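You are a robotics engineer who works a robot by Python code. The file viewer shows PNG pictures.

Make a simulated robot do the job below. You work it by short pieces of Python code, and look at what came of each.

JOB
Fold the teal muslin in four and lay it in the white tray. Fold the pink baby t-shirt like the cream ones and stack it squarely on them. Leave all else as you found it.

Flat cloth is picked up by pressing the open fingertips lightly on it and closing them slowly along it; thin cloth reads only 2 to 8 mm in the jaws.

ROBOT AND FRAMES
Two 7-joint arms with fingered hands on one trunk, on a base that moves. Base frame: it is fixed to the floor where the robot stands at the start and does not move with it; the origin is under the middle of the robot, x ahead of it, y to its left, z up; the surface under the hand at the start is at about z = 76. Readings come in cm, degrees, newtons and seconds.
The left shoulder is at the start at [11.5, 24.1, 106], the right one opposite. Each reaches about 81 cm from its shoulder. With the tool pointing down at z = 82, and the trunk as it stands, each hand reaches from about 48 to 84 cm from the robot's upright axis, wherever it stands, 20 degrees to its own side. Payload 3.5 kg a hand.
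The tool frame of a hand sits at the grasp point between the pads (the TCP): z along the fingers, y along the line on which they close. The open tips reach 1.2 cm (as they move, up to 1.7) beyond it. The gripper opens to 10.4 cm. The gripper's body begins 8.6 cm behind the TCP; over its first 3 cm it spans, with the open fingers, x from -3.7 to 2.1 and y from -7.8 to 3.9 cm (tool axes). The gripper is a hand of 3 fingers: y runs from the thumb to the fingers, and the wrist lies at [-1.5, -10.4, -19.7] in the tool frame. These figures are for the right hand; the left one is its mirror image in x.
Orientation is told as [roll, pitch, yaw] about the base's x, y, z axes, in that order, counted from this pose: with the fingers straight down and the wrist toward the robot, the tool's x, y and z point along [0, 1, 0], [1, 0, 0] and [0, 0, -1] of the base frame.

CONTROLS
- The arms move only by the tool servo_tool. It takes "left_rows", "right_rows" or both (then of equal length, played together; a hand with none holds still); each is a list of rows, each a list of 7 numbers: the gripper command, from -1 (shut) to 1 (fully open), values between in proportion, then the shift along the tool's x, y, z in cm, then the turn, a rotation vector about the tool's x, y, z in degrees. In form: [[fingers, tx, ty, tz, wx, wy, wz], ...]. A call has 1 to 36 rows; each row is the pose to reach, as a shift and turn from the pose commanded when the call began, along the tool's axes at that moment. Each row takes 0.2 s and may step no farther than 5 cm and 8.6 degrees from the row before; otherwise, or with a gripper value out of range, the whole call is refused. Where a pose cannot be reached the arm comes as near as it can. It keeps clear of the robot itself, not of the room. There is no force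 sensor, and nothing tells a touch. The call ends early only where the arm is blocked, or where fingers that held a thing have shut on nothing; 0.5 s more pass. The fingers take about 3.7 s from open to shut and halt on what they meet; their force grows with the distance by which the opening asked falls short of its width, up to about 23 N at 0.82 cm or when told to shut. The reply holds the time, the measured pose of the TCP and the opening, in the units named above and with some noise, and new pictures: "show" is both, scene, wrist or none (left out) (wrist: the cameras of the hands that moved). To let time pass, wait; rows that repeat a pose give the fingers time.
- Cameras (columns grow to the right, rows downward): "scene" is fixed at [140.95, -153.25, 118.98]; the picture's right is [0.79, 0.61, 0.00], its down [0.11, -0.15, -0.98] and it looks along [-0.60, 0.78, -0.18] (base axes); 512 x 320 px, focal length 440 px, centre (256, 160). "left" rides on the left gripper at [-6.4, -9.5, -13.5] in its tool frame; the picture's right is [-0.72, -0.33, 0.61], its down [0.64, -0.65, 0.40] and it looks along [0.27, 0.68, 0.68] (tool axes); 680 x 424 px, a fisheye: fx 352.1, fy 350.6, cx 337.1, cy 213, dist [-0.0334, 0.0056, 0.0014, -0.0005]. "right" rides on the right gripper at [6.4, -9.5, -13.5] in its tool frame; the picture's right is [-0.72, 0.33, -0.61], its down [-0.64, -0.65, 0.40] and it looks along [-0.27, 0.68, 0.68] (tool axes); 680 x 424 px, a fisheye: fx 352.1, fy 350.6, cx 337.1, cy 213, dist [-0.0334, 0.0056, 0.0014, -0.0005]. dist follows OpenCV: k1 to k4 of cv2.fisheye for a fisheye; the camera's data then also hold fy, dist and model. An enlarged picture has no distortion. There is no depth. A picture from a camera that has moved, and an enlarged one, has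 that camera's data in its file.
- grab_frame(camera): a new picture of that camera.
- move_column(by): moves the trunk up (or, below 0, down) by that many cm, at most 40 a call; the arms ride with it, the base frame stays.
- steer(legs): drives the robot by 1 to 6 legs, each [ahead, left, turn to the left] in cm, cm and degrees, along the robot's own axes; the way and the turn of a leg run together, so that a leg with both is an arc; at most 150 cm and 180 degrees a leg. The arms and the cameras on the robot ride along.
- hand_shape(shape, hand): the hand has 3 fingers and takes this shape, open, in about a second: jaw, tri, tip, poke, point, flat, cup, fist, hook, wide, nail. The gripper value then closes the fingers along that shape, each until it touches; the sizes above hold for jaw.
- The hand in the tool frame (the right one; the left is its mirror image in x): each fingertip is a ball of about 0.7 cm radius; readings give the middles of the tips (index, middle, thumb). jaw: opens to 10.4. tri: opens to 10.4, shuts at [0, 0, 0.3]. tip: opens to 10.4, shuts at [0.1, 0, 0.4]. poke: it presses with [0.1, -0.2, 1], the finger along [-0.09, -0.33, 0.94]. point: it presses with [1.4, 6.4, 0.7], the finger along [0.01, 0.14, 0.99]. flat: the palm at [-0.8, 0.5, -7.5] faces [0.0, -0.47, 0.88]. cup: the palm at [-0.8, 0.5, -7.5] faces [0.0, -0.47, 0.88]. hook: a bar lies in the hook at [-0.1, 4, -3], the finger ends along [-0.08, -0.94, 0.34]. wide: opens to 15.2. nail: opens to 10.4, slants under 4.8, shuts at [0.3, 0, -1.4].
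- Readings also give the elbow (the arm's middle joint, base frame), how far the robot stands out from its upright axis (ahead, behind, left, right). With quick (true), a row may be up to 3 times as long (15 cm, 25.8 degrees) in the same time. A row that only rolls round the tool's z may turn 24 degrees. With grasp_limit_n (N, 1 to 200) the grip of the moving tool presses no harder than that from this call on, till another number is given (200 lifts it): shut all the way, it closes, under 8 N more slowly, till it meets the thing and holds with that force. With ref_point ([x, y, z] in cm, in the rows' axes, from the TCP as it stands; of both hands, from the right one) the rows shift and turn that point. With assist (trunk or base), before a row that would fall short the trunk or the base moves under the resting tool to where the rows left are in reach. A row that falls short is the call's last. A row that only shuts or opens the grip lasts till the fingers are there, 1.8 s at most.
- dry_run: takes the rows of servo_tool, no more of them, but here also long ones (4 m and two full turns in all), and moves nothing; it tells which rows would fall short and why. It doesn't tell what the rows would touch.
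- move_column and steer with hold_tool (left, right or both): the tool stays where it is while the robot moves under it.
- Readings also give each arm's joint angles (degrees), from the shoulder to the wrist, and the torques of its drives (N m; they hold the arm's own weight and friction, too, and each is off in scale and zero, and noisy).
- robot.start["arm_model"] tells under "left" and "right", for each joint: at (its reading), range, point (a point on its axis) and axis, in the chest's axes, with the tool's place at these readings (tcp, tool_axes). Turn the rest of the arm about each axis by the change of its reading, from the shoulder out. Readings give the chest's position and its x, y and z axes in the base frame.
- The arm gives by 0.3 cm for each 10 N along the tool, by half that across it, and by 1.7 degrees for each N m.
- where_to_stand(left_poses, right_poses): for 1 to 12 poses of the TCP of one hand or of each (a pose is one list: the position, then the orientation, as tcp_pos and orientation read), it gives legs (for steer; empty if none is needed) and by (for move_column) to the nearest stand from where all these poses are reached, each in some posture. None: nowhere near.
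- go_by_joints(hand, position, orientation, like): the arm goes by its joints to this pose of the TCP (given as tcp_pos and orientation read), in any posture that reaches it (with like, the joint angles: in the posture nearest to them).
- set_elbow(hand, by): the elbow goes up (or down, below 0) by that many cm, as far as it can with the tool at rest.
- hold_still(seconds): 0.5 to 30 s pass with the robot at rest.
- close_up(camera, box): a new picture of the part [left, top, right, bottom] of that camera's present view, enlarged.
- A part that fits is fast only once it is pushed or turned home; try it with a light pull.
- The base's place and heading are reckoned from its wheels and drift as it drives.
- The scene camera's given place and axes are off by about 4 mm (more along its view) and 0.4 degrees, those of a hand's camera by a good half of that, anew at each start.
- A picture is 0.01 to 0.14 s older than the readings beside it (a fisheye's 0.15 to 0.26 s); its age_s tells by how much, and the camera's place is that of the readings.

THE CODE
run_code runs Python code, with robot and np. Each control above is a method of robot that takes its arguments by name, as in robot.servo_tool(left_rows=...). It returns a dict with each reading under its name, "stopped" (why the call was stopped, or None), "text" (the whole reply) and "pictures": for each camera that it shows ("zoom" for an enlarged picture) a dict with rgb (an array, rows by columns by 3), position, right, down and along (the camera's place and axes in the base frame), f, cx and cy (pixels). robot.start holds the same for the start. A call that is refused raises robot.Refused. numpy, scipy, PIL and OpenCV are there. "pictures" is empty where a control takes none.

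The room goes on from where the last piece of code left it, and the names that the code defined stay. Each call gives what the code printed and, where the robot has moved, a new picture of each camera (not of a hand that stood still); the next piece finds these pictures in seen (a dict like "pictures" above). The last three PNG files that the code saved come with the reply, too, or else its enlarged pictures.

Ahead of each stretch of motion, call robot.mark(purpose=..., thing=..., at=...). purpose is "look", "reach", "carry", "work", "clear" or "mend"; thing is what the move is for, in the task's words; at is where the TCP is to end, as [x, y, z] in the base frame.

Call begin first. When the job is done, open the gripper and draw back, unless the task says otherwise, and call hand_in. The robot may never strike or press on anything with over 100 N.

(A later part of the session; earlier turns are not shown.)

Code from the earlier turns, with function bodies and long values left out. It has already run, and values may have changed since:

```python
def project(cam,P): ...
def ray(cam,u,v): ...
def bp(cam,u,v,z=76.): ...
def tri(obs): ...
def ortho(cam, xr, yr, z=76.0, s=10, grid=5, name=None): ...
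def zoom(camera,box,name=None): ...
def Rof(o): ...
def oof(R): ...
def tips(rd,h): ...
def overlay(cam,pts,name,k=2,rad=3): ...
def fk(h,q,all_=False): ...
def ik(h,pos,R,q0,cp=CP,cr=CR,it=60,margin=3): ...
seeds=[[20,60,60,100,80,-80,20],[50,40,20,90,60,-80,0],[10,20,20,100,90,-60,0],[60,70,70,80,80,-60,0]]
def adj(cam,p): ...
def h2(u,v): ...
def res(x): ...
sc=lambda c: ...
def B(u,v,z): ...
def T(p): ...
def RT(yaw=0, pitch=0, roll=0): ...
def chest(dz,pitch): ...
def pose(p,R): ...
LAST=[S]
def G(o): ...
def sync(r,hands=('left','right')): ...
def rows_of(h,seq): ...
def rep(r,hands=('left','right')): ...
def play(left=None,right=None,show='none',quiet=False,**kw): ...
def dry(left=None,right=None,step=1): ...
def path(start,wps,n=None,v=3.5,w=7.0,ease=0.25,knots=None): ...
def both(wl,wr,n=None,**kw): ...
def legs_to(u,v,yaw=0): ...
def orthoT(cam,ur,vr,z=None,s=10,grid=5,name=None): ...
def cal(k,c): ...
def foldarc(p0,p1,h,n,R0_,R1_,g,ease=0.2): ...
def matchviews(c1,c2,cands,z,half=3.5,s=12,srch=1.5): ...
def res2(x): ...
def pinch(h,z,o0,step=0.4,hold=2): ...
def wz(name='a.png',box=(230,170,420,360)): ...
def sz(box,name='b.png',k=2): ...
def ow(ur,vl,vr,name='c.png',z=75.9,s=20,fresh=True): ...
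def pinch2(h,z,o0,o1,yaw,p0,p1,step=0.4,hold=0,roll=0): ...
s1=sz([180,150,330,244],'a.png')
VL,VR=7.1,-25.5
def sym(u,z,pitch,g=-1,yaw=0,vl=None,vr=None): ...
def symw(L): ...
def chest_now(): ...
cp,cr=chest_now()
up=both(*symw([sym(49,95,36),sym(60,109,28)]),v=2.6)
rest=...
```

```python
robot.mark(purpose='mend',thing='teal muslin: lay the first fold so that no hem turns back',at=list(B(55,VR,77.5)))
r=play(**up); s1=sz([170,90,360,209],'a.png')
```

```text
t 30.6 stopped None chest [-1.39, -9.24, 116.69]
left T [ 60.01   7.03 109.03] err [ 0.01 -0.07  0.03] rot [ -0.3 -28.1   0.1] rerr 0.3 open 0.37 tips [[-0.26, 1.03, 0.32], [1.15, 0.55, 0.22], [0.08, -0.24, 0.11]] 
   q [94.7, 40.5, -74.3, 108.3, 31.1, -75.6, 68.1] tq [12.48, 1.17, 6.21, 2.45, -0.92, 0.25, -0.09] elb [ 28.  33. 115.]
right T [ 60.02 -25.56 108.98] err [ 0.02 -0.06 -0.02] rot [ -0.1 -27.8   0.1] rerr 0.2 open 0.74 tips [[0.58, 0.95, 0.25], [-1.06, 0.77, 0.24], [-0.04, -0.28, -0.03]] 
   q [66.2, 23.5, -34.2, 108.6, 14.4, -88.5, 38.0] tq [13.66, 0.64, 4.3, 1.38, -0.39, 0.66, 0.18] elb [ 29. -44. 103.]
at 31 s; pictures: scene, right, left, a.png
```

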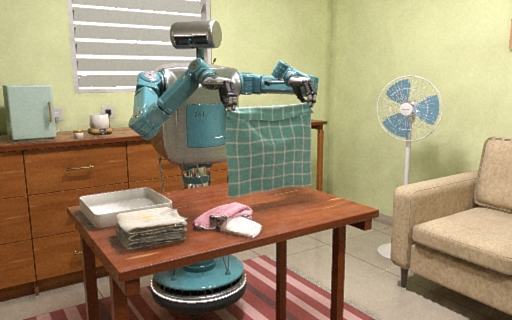

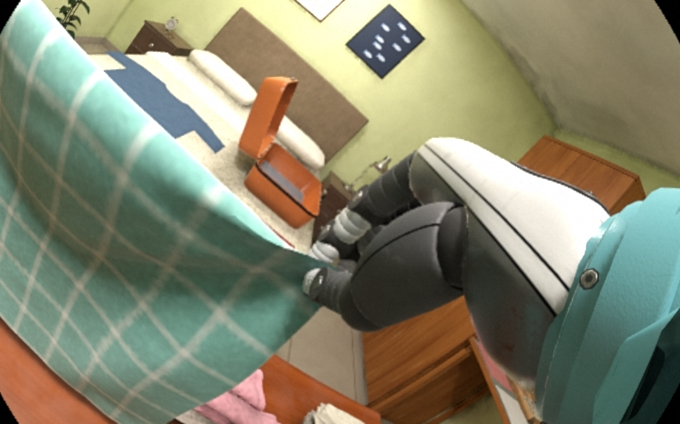

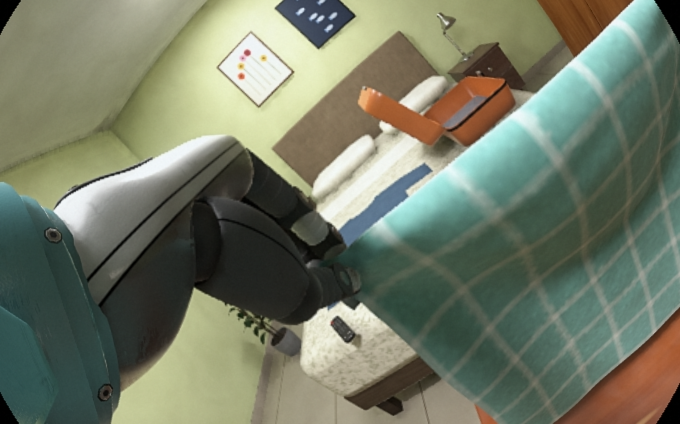

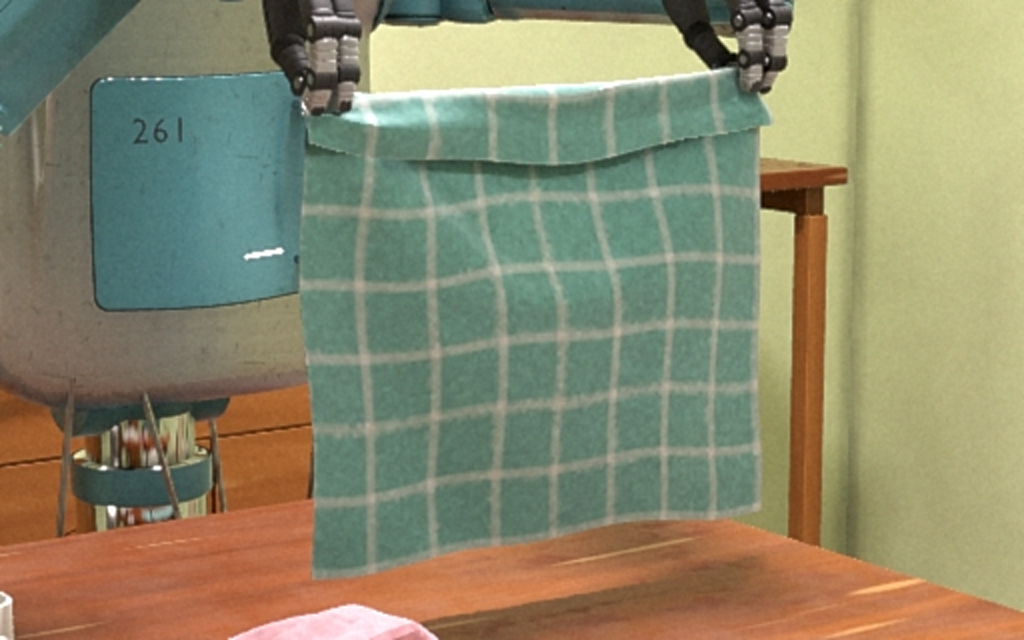

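```python
def bpu(cam,u,v,U):
    w=T(ray(cam,u,v)); p=T(cam['position']); return p+w*(U-p[0])/w[0]
for uv in [(314,578),(760,512),(308,143),(772,122),(555,164),(555,87)]: print(bpu(sc(s1),*h2(*uv),60).round(1))
m=both(*symw([sym(58,106.5,26),sym(50,98.3,20),sym(45,93.3,14),sym(41,89.2,9)]),v=2.2)
r=play(**m); s1=sz([180,140,340,240],'a.png'); _=ow((35,65),(-15,15),(-33,-3),s=16)
```

```text
[ 60.  -27.1  79.6]
[60.   9.  78.9]
[ 60.  -27.1 106.7]
[ 60.    9.3 106.3]
[ 60.   -8.8 104.5]
[ 60.   -8.9 109.4]
t 36.2 stopped None chest [-1.37, -9.25, 116.59]
left T [41.04  7.06 89.19] err [ 0.04 -0.04 -0.01] rot [ 0.2 -9.3 -0.2] rerr 0.4 open 0.37 tips [[-0.26, 1.03, 0.32], [1.15, 0.55, 0.22], [-0.05, -0.08, 0.16]] 
   q [74.1, 50.0, -85.8, 137.8, 21.7, -88.8, 86.3] tq [8.89, 0.88, 4.62, 3.84, -0.88, -0.08, -0.1] elb [ 23.  36. 107.]
right T [ 41.04 -25.52  89.23] err [ 0.04 -0.02  0.03] rot [-0.1 -9.1  0.1] rerr 0.2 open 0.74 tips [[0.58, 0.95, 0.25], [-1.06, 0.77, 0.24], [0.04, -0.15, 0.02]] 
   q [33.2, 34.7, -40.5, 138.1, 8.9, -98.6, 52.1] tq [8.18, 2.12, 3.76, 2.72, -0.5, 0.37, 0.21] elb [ 16. -49.  93.]
at 37 s; pictures: scene, right, left, a.png, c.png
```

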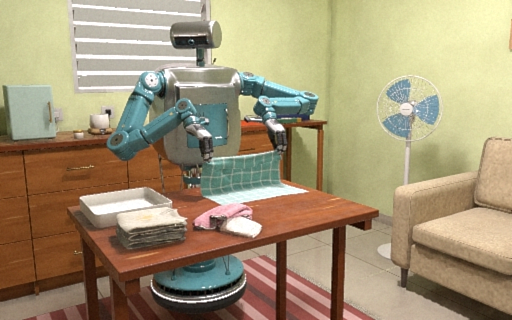

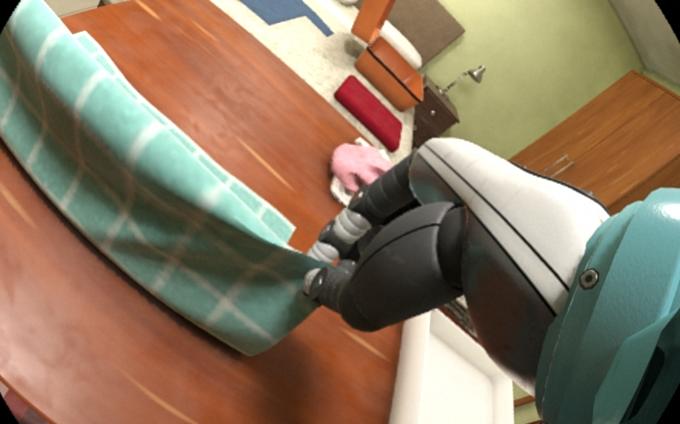

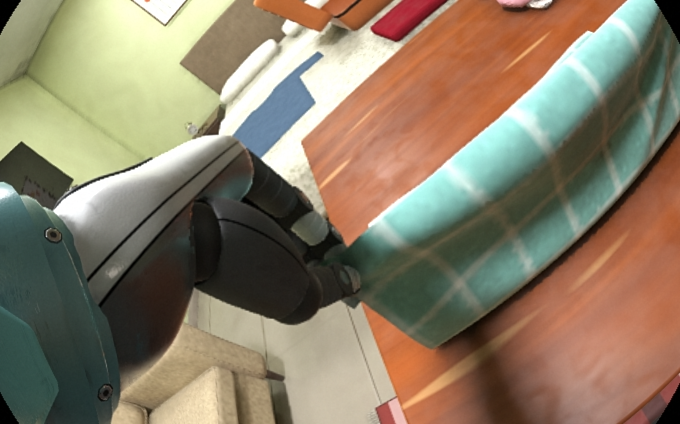

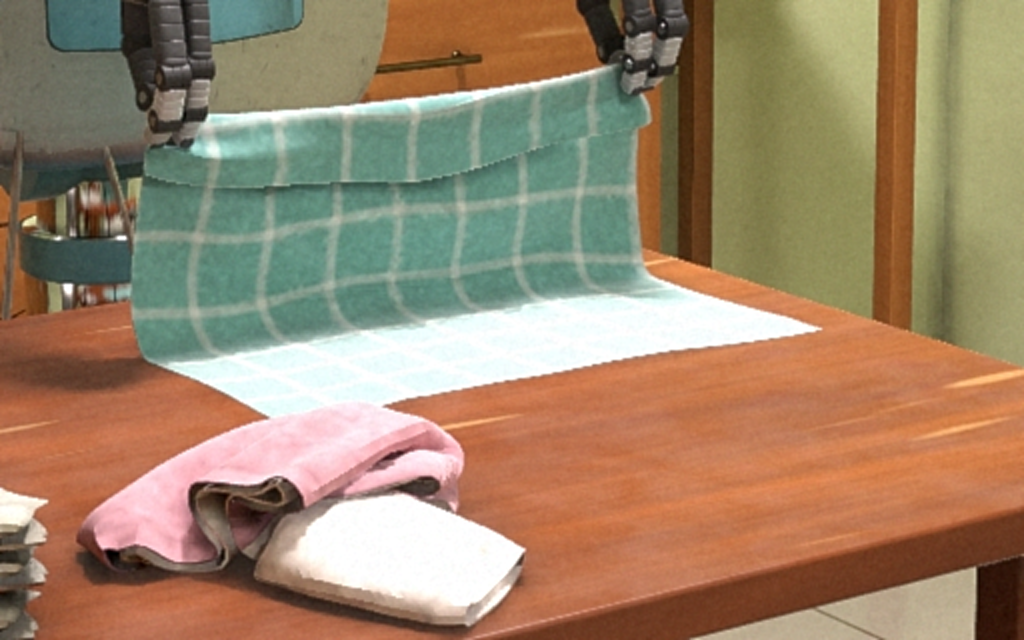

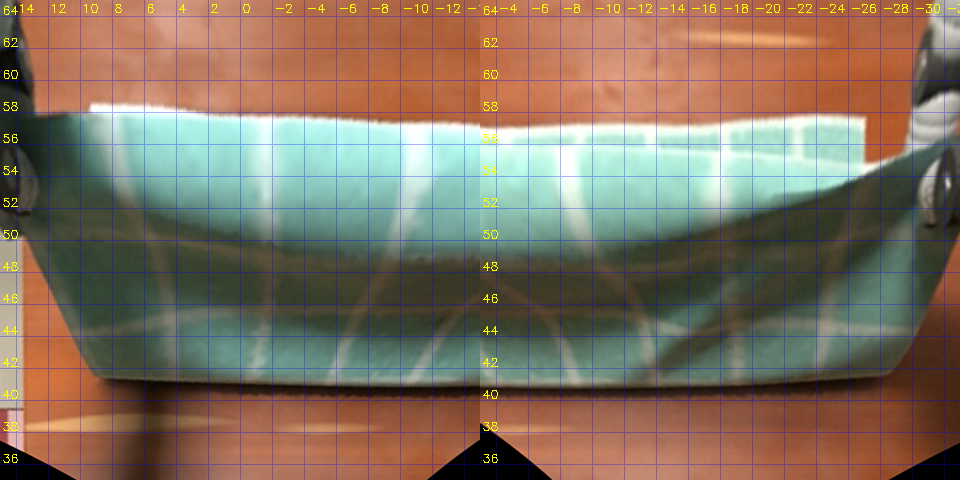

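```python
VL,VR=7.4,-24.9
robot.mark(purpose='work',thing='teal muslin: first fold',at=list(B(52,VR,77.5)))
m=both(*symw([sym(41.3,87.0,10,vl=7.2,vr=-25.3),sym(47,84.5,22),sym(52.8,81.3,35)]),v=1.8,w=4)
r=play(**m); s1=sz([190,150,320,231],'a.png')
```

```text
t 40.0 stopped None chest [-1.38, -9.24, 116.62]
left T [52.83  7.34 81.31] err [ 0.03 -0.06  0.01] rot [ -0.1 -35.1   0.1] rerr 0.1 open 0.37 tips [[-0.26, 1.03, 0.32], [1.15, 0.55, 0.22], [-0.03, -0.17, 0.11]] 
   q [61.5, 42.0, -93.3, 107.9, -23.9, -68.4, 101.9] tq [9.81, 2.33, 5.18, 4.98, -0.96, -0.48, -0.13] elb [ 23.  33. 101.]
right T [ 52.77 -24.95  81.32] err [-0.03 -0.05  0.02] rot [ -0.2 -35.1  -0.1] rerr 0.3 open 0.74 tips [[0.58, 0.95, 0.25], [-1.06, 0.77, 0.24], [0.04, -0.15, 0.02]] 
   q [25.7, 30.2, -46.5, 108.0, -30.1, -54.5, 68.1] tq [8.39, 1.74, 3.67, 3.64, -0.57, 0.4, 0.25] elb [ 13. -47.  91.]
at 40 s; pictures: scene, right, left, a.png
```

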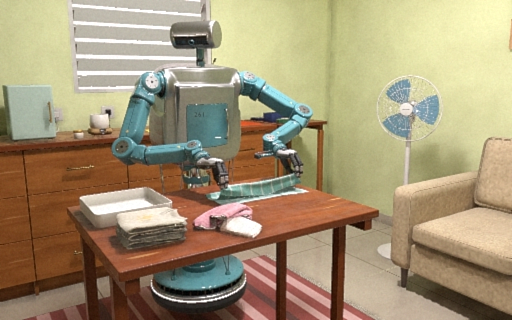

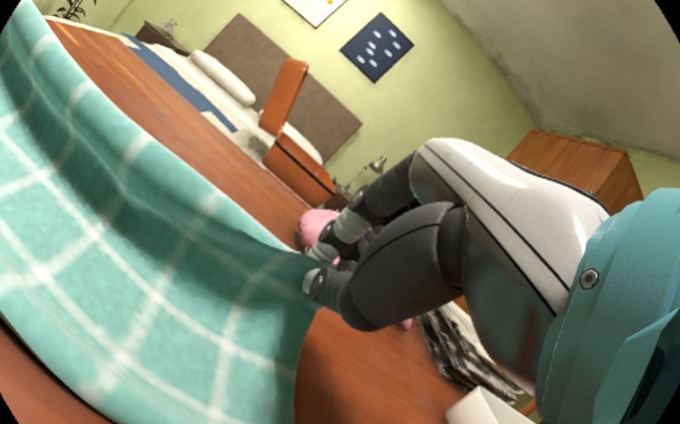

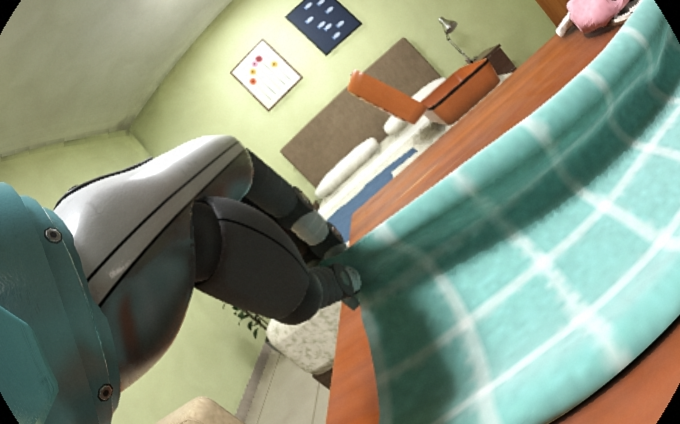

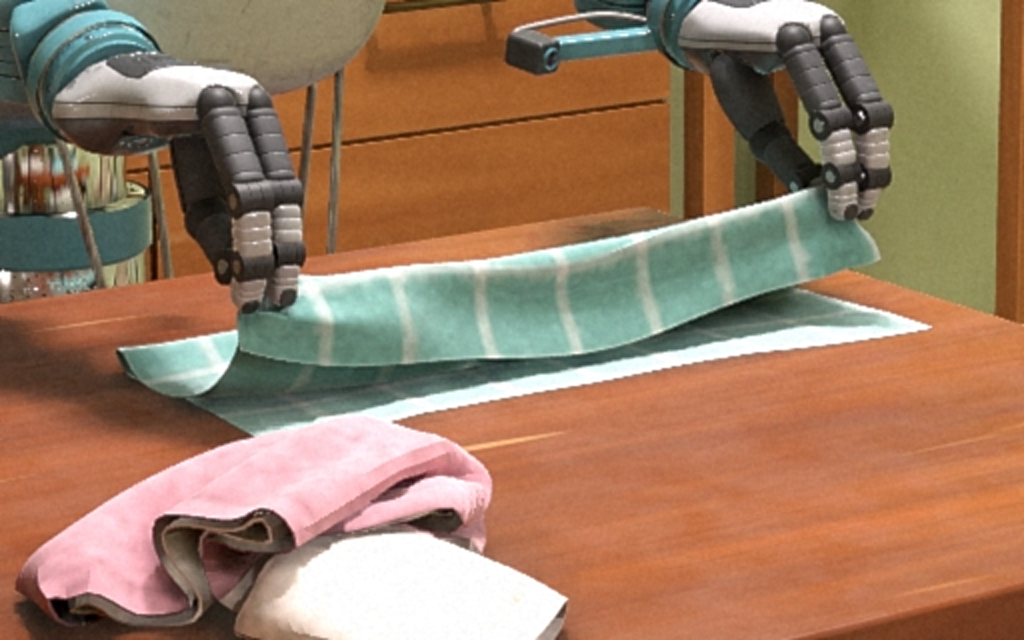

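```python
def bpv(cam,u,v,V):
    w=T(ray(cam,u,v)); p=T(cam['position']); return p+w*(V-p[1])/w[1]
print('foldR',bpv(sc(s1),*h2(118,352),-26.6).round(1),'bottomL',T(bp(sc(s1),*h2(930,327),75.9)).round(1),'hemL',bpv(sc(s1),*h2(878,258),9.5).round(1),'hemR',bpv(sc(s1),*h2(237,348),-26.6).round(1),'hem mid',bpv(sc(s1),*h2(581,352),-8.5).round(1), 'sag',bpv(sc(s1),*h2(190,396),-26.6).round(1))
_=ow((34,54),(-15,15),(-33,-3),s=16,z=76.4)
```

```text
foldR [ 41.3 -26.6  76.3] bottomL [57.8  9.4 75.9] hemL [53.5  9.5 78.5] hemR [ 53.3 -26.6  79.2] hem mid [53.7 -8.5 76.4] sag [ 48.7 -26.6  75.9]
at 40 s; pictures: c.png
```

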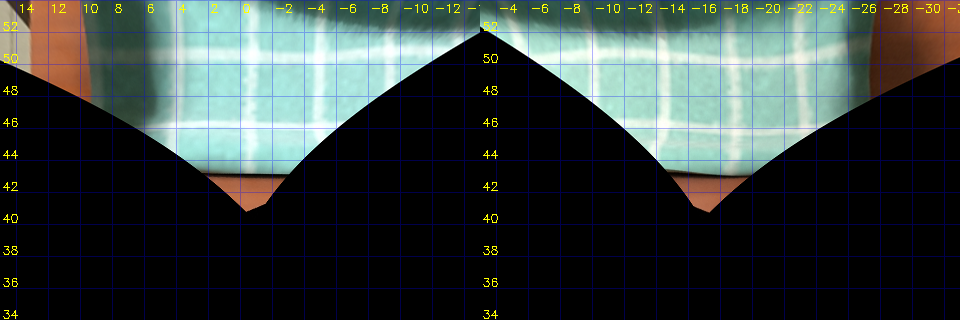

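```python
robot.mark(purpose='mend',thing='teal muslin: set the first fold on its centre line',at=list(B(50.6,VR,77.5)))
m1=both(*symw([sym(47.5,86.4,22),sym(43,90.6,12),sym(40.0,88.0,5)]),v=1.8,w=4)
s0=(m1['left'][-1],m1['right'][-1])
w=symw([sym(40.6,87.0,6),sym(43.6,84.2,15),sym(46.6,81.4,28)])
m2=dict(left=path(s0[0],w[0],n=9),right=path(s0[1],w[1],n=9))
d=dry(left=m1['left']+m2['left'],right=m1['right']+m2['right'])
if 'every row' in d['text']:
    r=play(left=m1['left']+m2['left'],right=m1['right']+m2['right']); s1=sz([190,150,320,231],'a.png'); _=ow((34,54),(-15,15),(-33,-3),s=16,z=76.4)
```

```text
every row is in reach
left fingertips at the last pose, as now bent (base frame): [[47.2, -9.4, 81.6], [47.3, -8.0, 81.5], [46.2, -8.8, 81.2]]
right fingertips at the last pose, as now bent (base frame): [[36.6, -39.1, 81.6], [35.7, -40.5, 81.6], [35.3, -39.1, 81.3]]
t 45.4 stopped None chest [-1.36, -9.25, 116.59]
left T [46.61  7.34 81.39] err [ 0.01 -0.06 -0.01] rot [ -0.3 -27.9   0.1] rerr 0.3 open 0.34 tips [[-0.26, 1.03, 0.32], [1.15, 0.55, 0.22], [0.01, -0.09, 0.08]] 
   q [60.2, 46.6, -94.0, 121.0, -17.5, -75.5, 97.5] tq [9.26, 1.88, 5.01, 5.05, -0.86, -0.38, -0.17] elb [ 21.  35. 102.]
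right T [ 46.58 -24.94  81.34] err [-0.02 -0.04 -0.06] rot [  0.1 -27.8  -0. ] rerr 0.2 open 0.74 tips [[0.52, 1.03, 0.31], [-1.06, 0.77, 0.24], [0.04, -0.15, 0.02]] 
   q [21.1, 34.6, -47.2, 120.9, -23.1, -64.9, 63.7] tq [7.75, 2.03, 3.83, 3.84, -0.51, 0.4, 0.2] elb [ 11. -49.  91.]
at 46 s; pictures: scene, right, left, a.png, c.png
```

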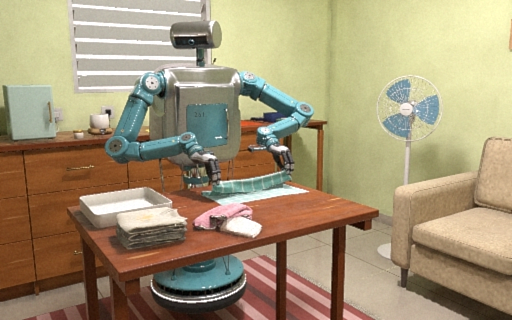

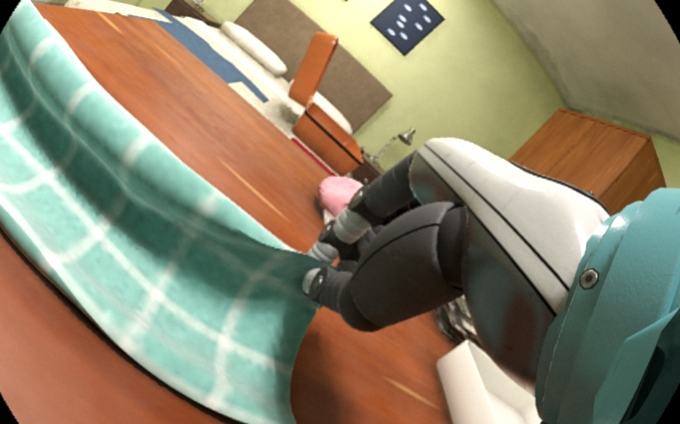

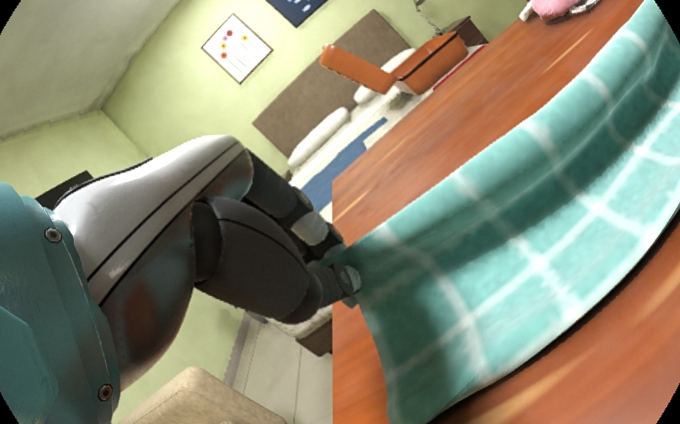

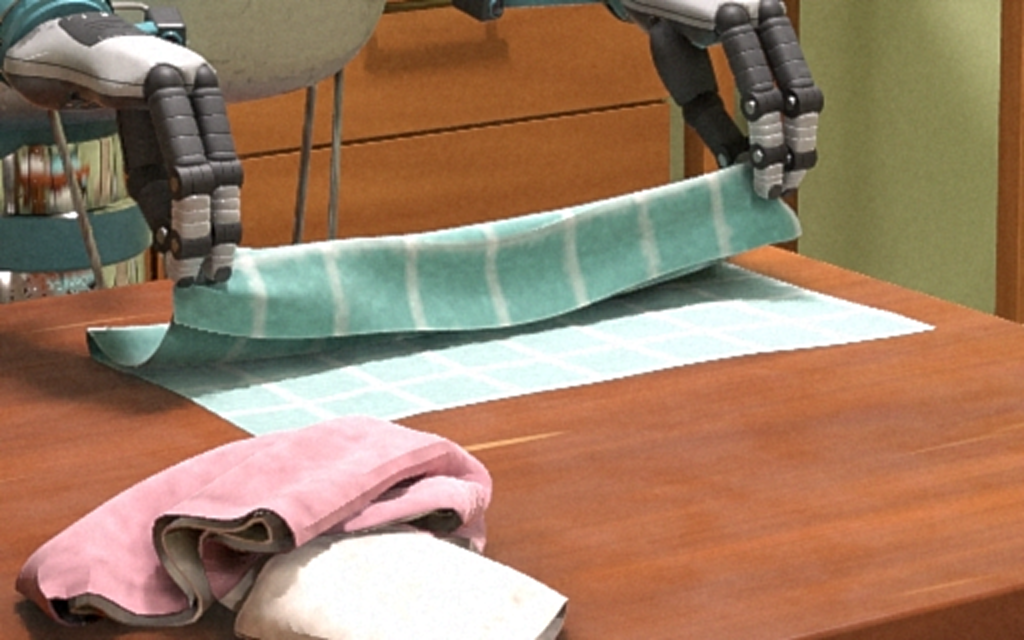

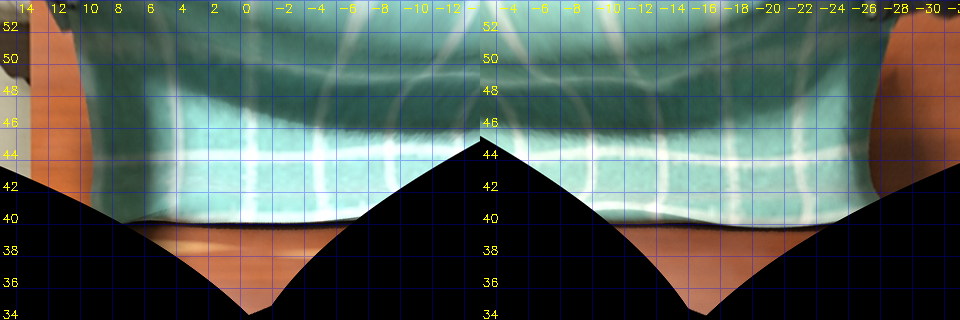

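```python
robot.mark(purpose='work',thing='teal muslin: first fold',at=list(B(50.6,VR,77.5)))
m=both(*symw([sym(46.0,79.8,30),sym(46.0,78.0,28)]),n=7)
r=play(**m); s1=sz([190,150,320,231],'a.png')
```

```text
t 47.9 stopped None chest [-1.38, -9.24, 116.66]
left T [45.99  7.33 77.97] err [-0.01 -0.07 -0.03] rot [  0.1 -28.   -0.1] rerr 0.1 open 0.34 tips [[-0.26, 1.03, 0.32], [1.15, 0.55, 0.22], [0.01, -0.09, 0.08]] 
   q [57.1, 44.7, -96.3, 116.0, -22.6, -73.9, 101.1] tq [9.3, 2.49, 4.28, 5.25, -0.86, -0.33, -0.18] elb [ 21.  34. 100.]
right T [ 45.99 -24.91  77.99] err [-0.01 -0.01 -0.01] rot [  0.  -28.3   0.1] rerr 0.3 open 0.74 tips [[0.52, 1.03, 0.31], [-1.06, 0.77, 0.24], [0.04, -0.15, 0.02]] 
   q [17.6, 33.5, -47.9, 116.0, -29.2, -59.6, 67.8] tq [6.16, 2.5, 3.61, 3.71, -0.61, 0.4, 0.25] elb [ 10. -48.  91.]
at 48 s; pictures: scene, right, left, a.png
```

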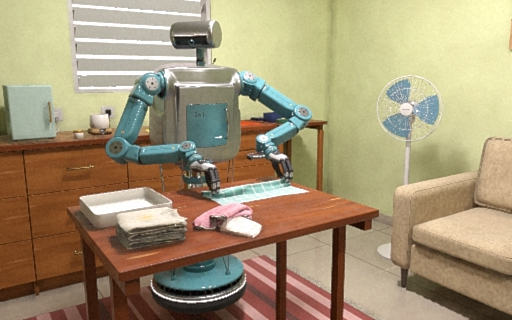

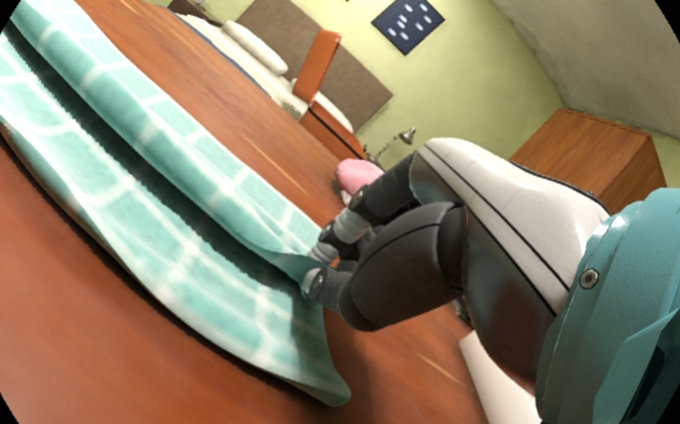

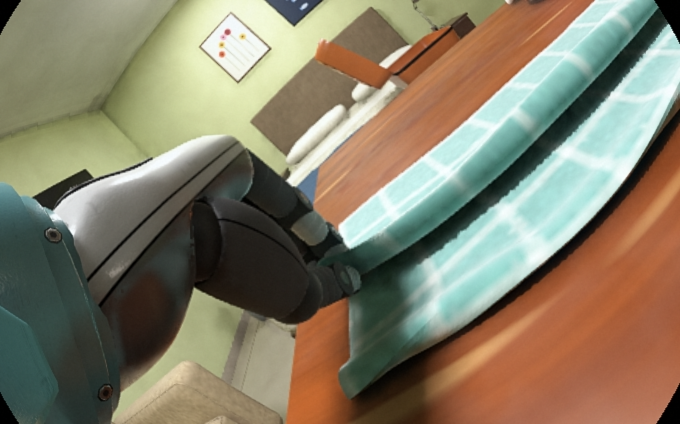

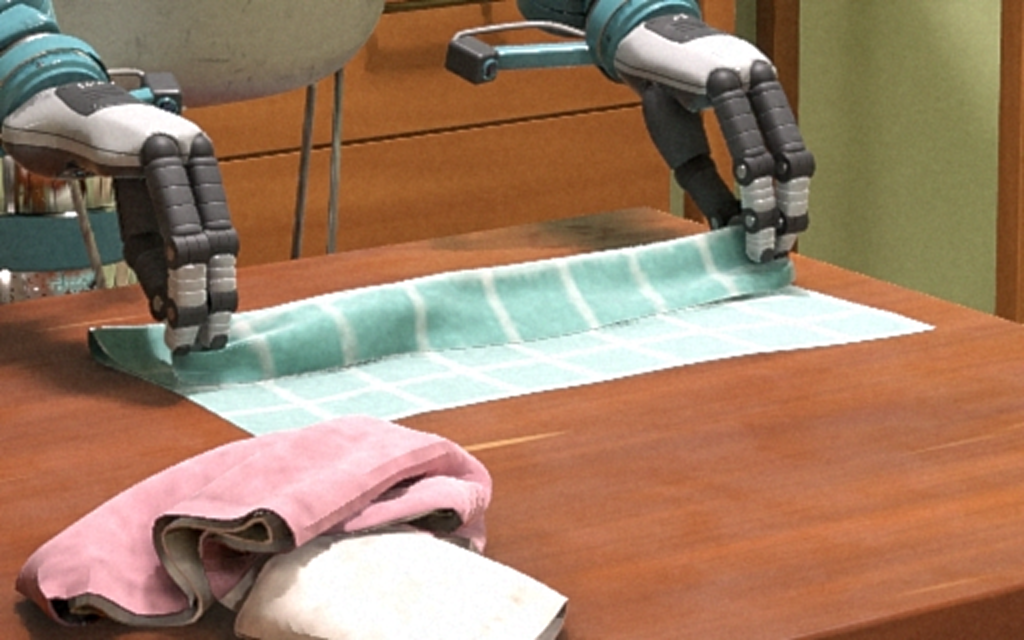

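```python
s2=sz([195,172,245,203],'a.png'); s3=sz([265,165,315,196],'b.png'); _=wz('c.png',(230,170,420,360))
```

```text
at 48 s; pictures: a.png, b.png, c.png
```

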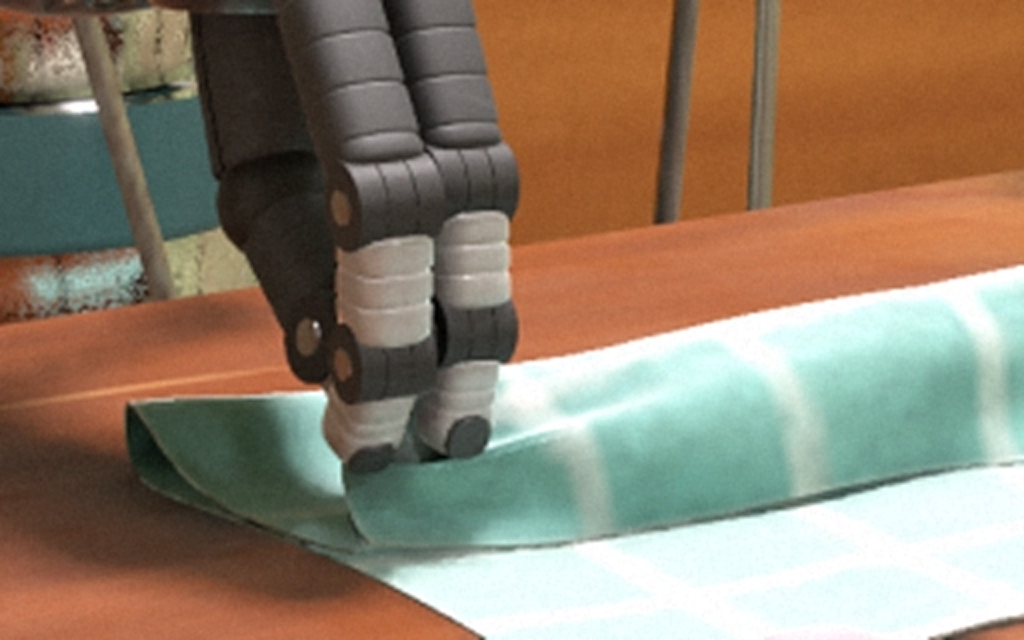

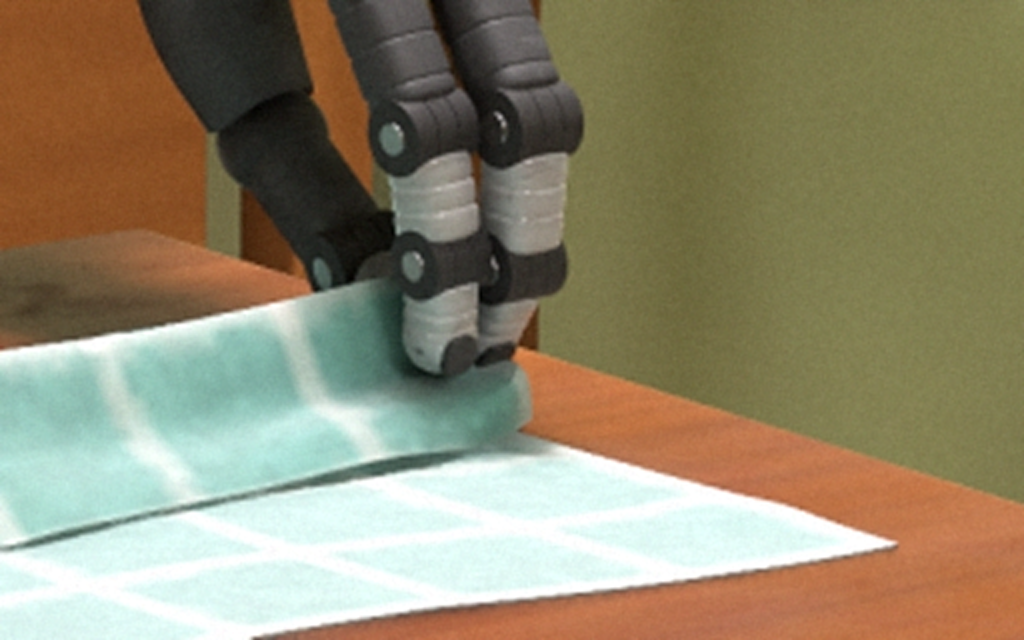

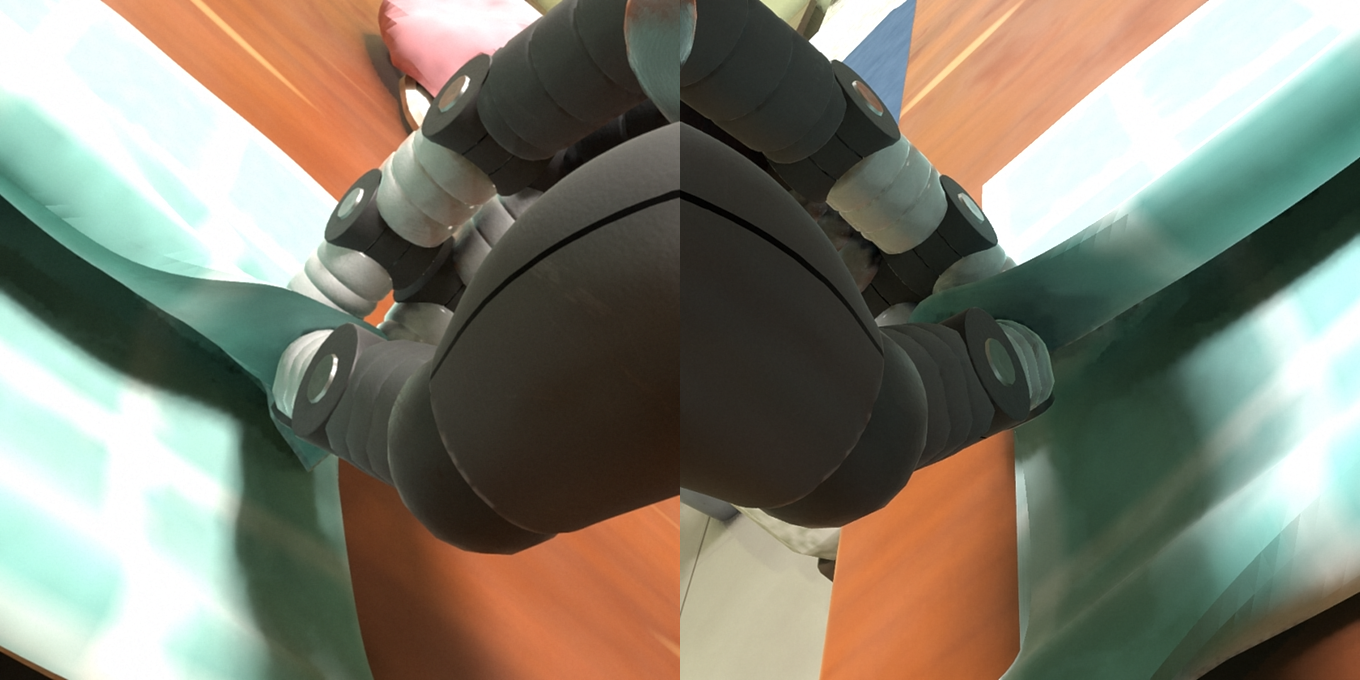

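```python
m1=both(*symw([sym(44.9,77.4,26)]),n=4)
s0=(m1['left'][-1],m1['right'][-1]); w=symw([sym(50.3,77.4,6)])
m2=dict(left=path(s0[0],w[0],n=9),right=path(s0[1],w[1],n=9))
r=play(left=m1['left']+m2['left'],right=m1['right']+m2['right']); s1=sz([190,150,320,231],'a.png'); _=ow((38,62),(-15,15),(-33,-3),s=16,z=76.2)
```

```text
t 51.1 stopped None chest [-1.38, -9.24, 116.61]
left T [50.28  7.33 77.41] err [-0.02 -0.07  0.01] rot [-0.  -5.9 -0.1] rerr 0.1 open 0.34 tips [[-0.26, 1.03, 0.32], [1.15, 0.55, 0.22], [0.01, -0.09, 0.08]] 
   q [70.0, 40.7, -91.9, 104.2, 18.5, -64.1, 83.1] tq [11.58, 1.72, 5.21, 3.86, -0.8, -0.14, -0.13] elb [ 25.  32. 104.]
right T [ 50.31 -24.94  77.39] err [ 0.01 -0.04 -0.01] rot [ 0.  -6.2  0.2] rerr 0.3 open 0.74 tips [[0.52, 1.03, 0.31], [-1.06, 0.77, 0.24], [0.04, -0.15, 0.02]] 
   q [36.0, 29.1, -46.3, 104.3, 7.1, -72.0, 50.3] tq [9.45, 2.15, 4.15, 3.67, -0.45, 0.51, 0.25] elb [ 18. -46.  93.]
at 52 s; pictures: scene, right, left, a.png, c.png
```

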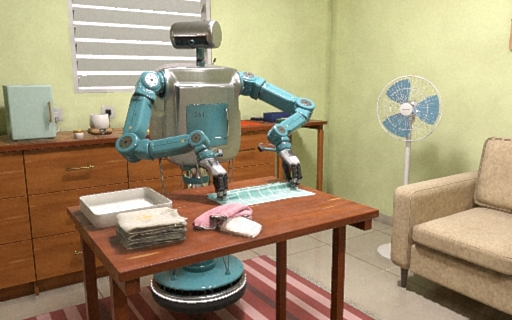

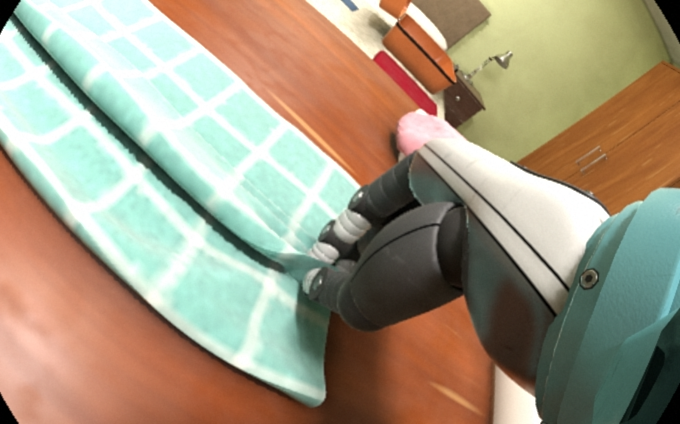

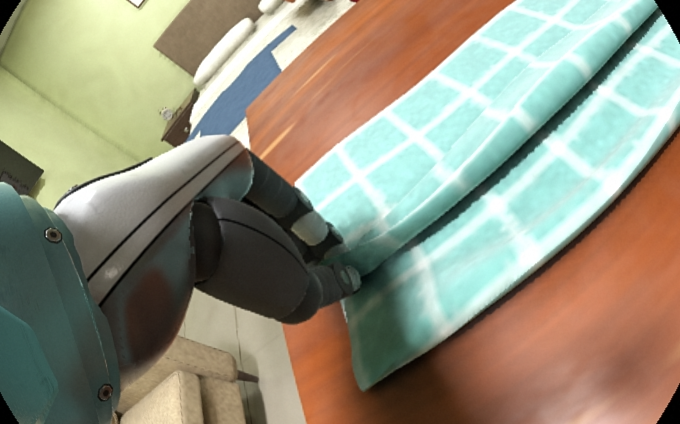

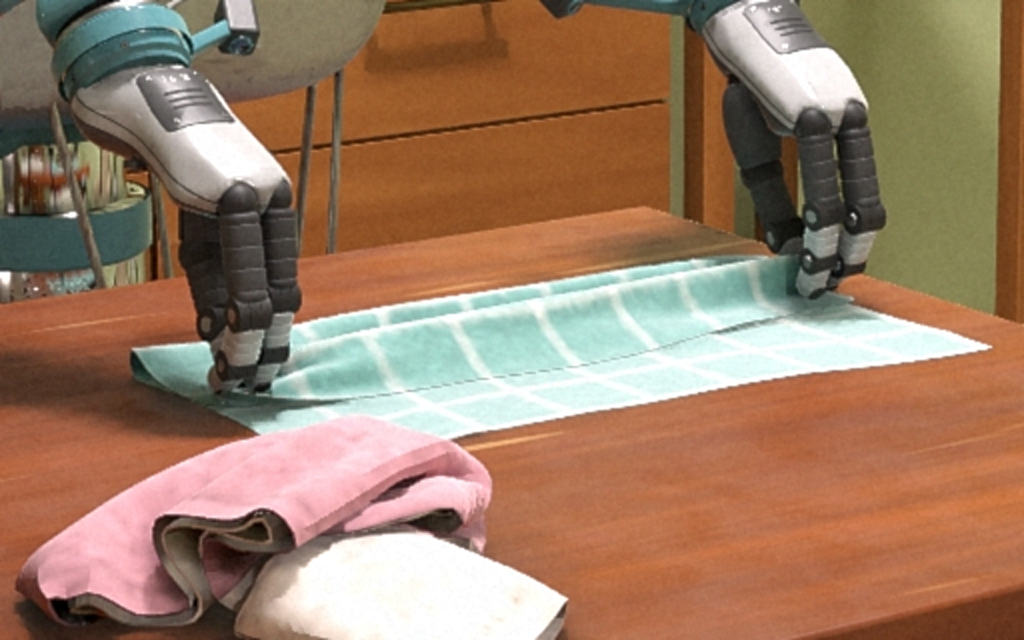

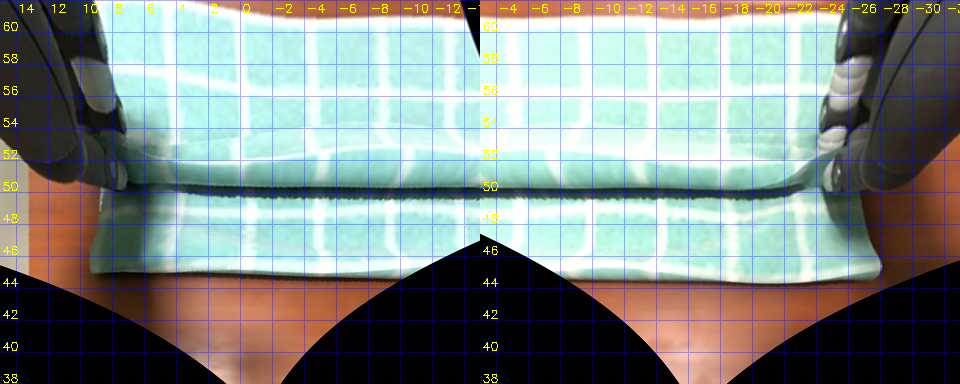

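```python
robot.mark(purpose='mend',thing='teal muslin: take it by the first fold to let the pleat fall out',at=list(B(45.8,-25,77.1)))
def symseq(L): return dict(left=[a for a,b in L],right=[b for a,b in L])
o=symseq([sym(50.3,77.45,6,G(1.2)),sym(50.3,77.5,6,G(1.8)),sym(50.3,77.6,6,G(2.4)),sym(50.3,77.9,6,G(3.0))])
w=symw([sym(49.5,80.2,6,G(3.0)),sym(46,80.5,6,G(3.0))])
r=play(left=o['left']+path(o['left'][-1],w[0],n=6),right=o['right']+path(o['right'][-1],w[1],n=6)); s1=sz([190,150,320,231],'a.png'); _=ow((38,62),(-15,15),(-33,-3),s=16,z=76.2)
```

```text
t 54.9 stopped None chest [-1.39, -9.24, 116.65]
left T [46.03  7.37 80.5 ] err [ 0.03 -0.03  0.  ] rot [ 0.1 -6.   0. ] rerr 0.1 open 3.19 tips [[-0.59, 2.19, 0.39], [1.04, 2.2, 0.34], [0.0, -2.3, 0.38]] 
   q [71.0, 45.4, -92.2, 117.5, 18.1, -72.4, 85.8] tq [10.16, 2.08, 5.01, 4.42, -0.75, -0.17, -0.09] elb [ 24.  34. 105.]
right T [ 45.95 -24.9   80.55] err [-0.05  0.    0.05] rot [-0.  -6.3  0.2] rerr 0.4 open 2.98 tips [[0.66, 2.13, 0.43], [-1.12, 2.1, 0.38], [-0.13, -2.2, 0.24]] 
   q [33.1, 33.0, -46.0, 117.9, 6.8, -80.7, 52.9] tq [8.93, 2.5, 4.15, 3.51, -0.36, 0.38, 0.24] elb [ 16. -48.  93.]
at 55 s; pictures: scene, right, left, a.png, c.png
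```

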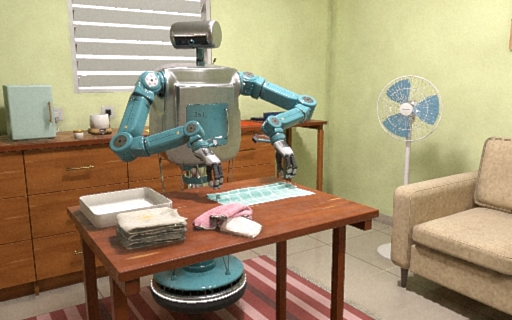

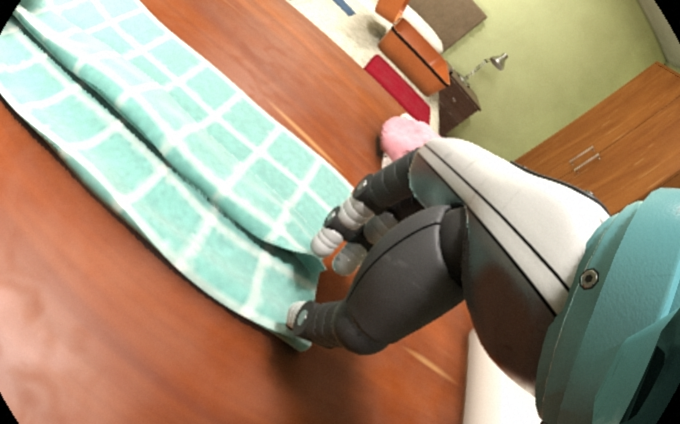

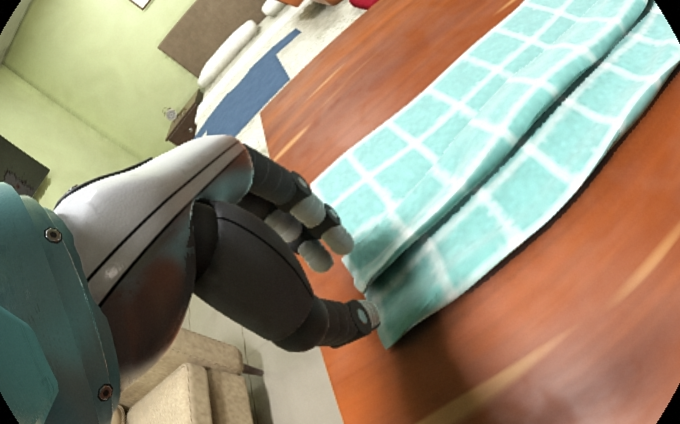

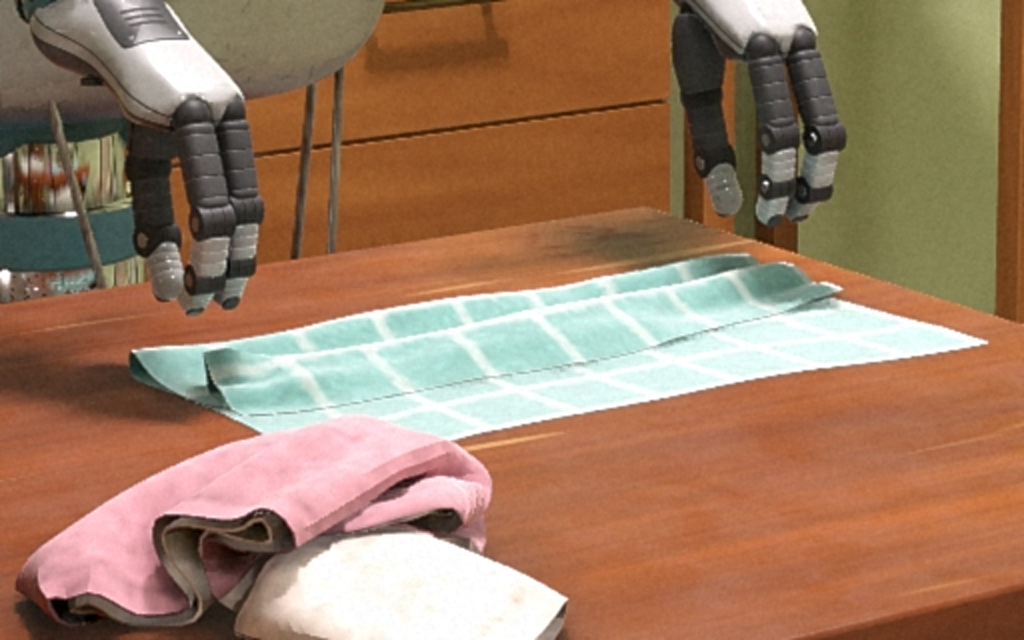

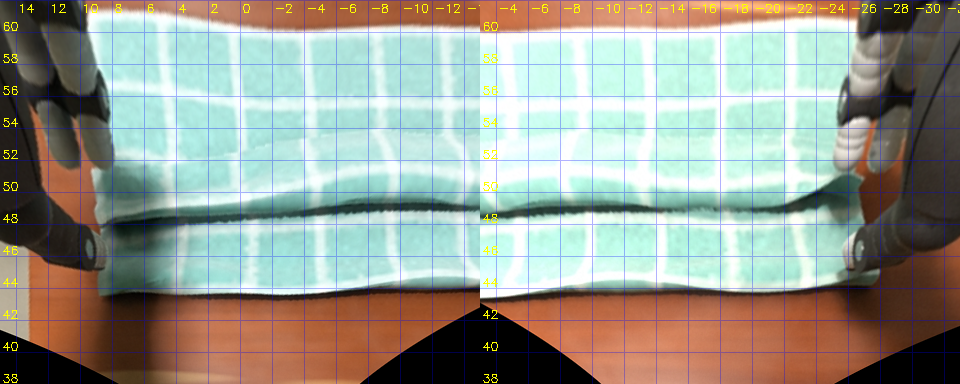

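```python
m=both([(B(44.65,7.1,76.95),RT(0,6),G(3.0))],[(B(45.1,-24.9,76.95),RT(0,6),G(3.0))],n=5,ease=0.4)
r=play(**m); _=wz()
r=play(left=pinch2('left',76.9,3.0,1.4,0,6,6),right=pinch2('right',76.9,3.0,1.4,0,6,6)); _=wz('b.png')
```

```text
t 56.3 stopped None chest [-1.51, -9.2, 116.68]
left T [44.64  7.04 77.39] err [-0.01 -0.06  0.44] rot [-0.1 -5.9 -0.1] rerr 0.2 open 3.13 tips [[-0.59, 2.19, 0.39], [1.04, 2.2, 0.34], [0.04, -2.06, 0.26]] 
   q [66.4, 44.4, -93.3, 115.8, 12.7, -71.0, 88.1] tq [7.48, 2.62, 3.23, 3.19, 0.1, -0.12, -0.22] elb [ 23.  34. 103.]
right T [ 45.11 -24.92  77.35] err [ 0.01 -0.02  0.4 ] rot [ 0.1 -6.3  0.1] rerr 0.3 open 3.01 tips [[0.66, 2.13, 0.43], [-1.12, 2.1, 0.38], [-0.14, -2.11, 0.33]] 
   q [29.4, 32.9, -47.1, 115.1, 3.2, -75.7, 54.4] tq [5.34, 2.03, 1.99, 0.98, 0.3, -0.1, 0.06] elb [ 15. -48.  92.]
t 58.8 stopped None chest [-1.42, -9.23, 116.65]
left T [44.62  7.   77.04] err [-0.03 -0.1   0.14] rot [-0.  -6.  -0.1] rerr 0.1 open 1.24 tips [[-0.59, 1.07, 0.36], [1.08, 1.18, 0.28], [-0.1, -0.48, -0.05]] 
   q [66.0, 44.2, -93.5, 115.6, 12.0, -71.0, 88.5] tq [8.89, 2.9, 3.67, 3.84, -0.21, -0.25, -0.2] elb [ 23.  34. 103.]
right T [ 45.08 -24.92  76.98] err [-0.02 -0.02  0.08] rot [-0.  -6.3  0.2] rerr 0.4 open 1.21 tips [[0.58, 1.09, 0.36], [-1.09, 1.2, 0.32], [0.08, -0.52, 0.05]] 
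   q [29.1, 32.9, -47.3, 114.8, 2.8, -75.3, 54.5] tq [7.68, 2.94, 3.59, 2.87, -0.27, 0.18, 0.16] elb [ 15. -48.  92.]
at 59 s; pictures: scene, right, left, a.png, b.png
```

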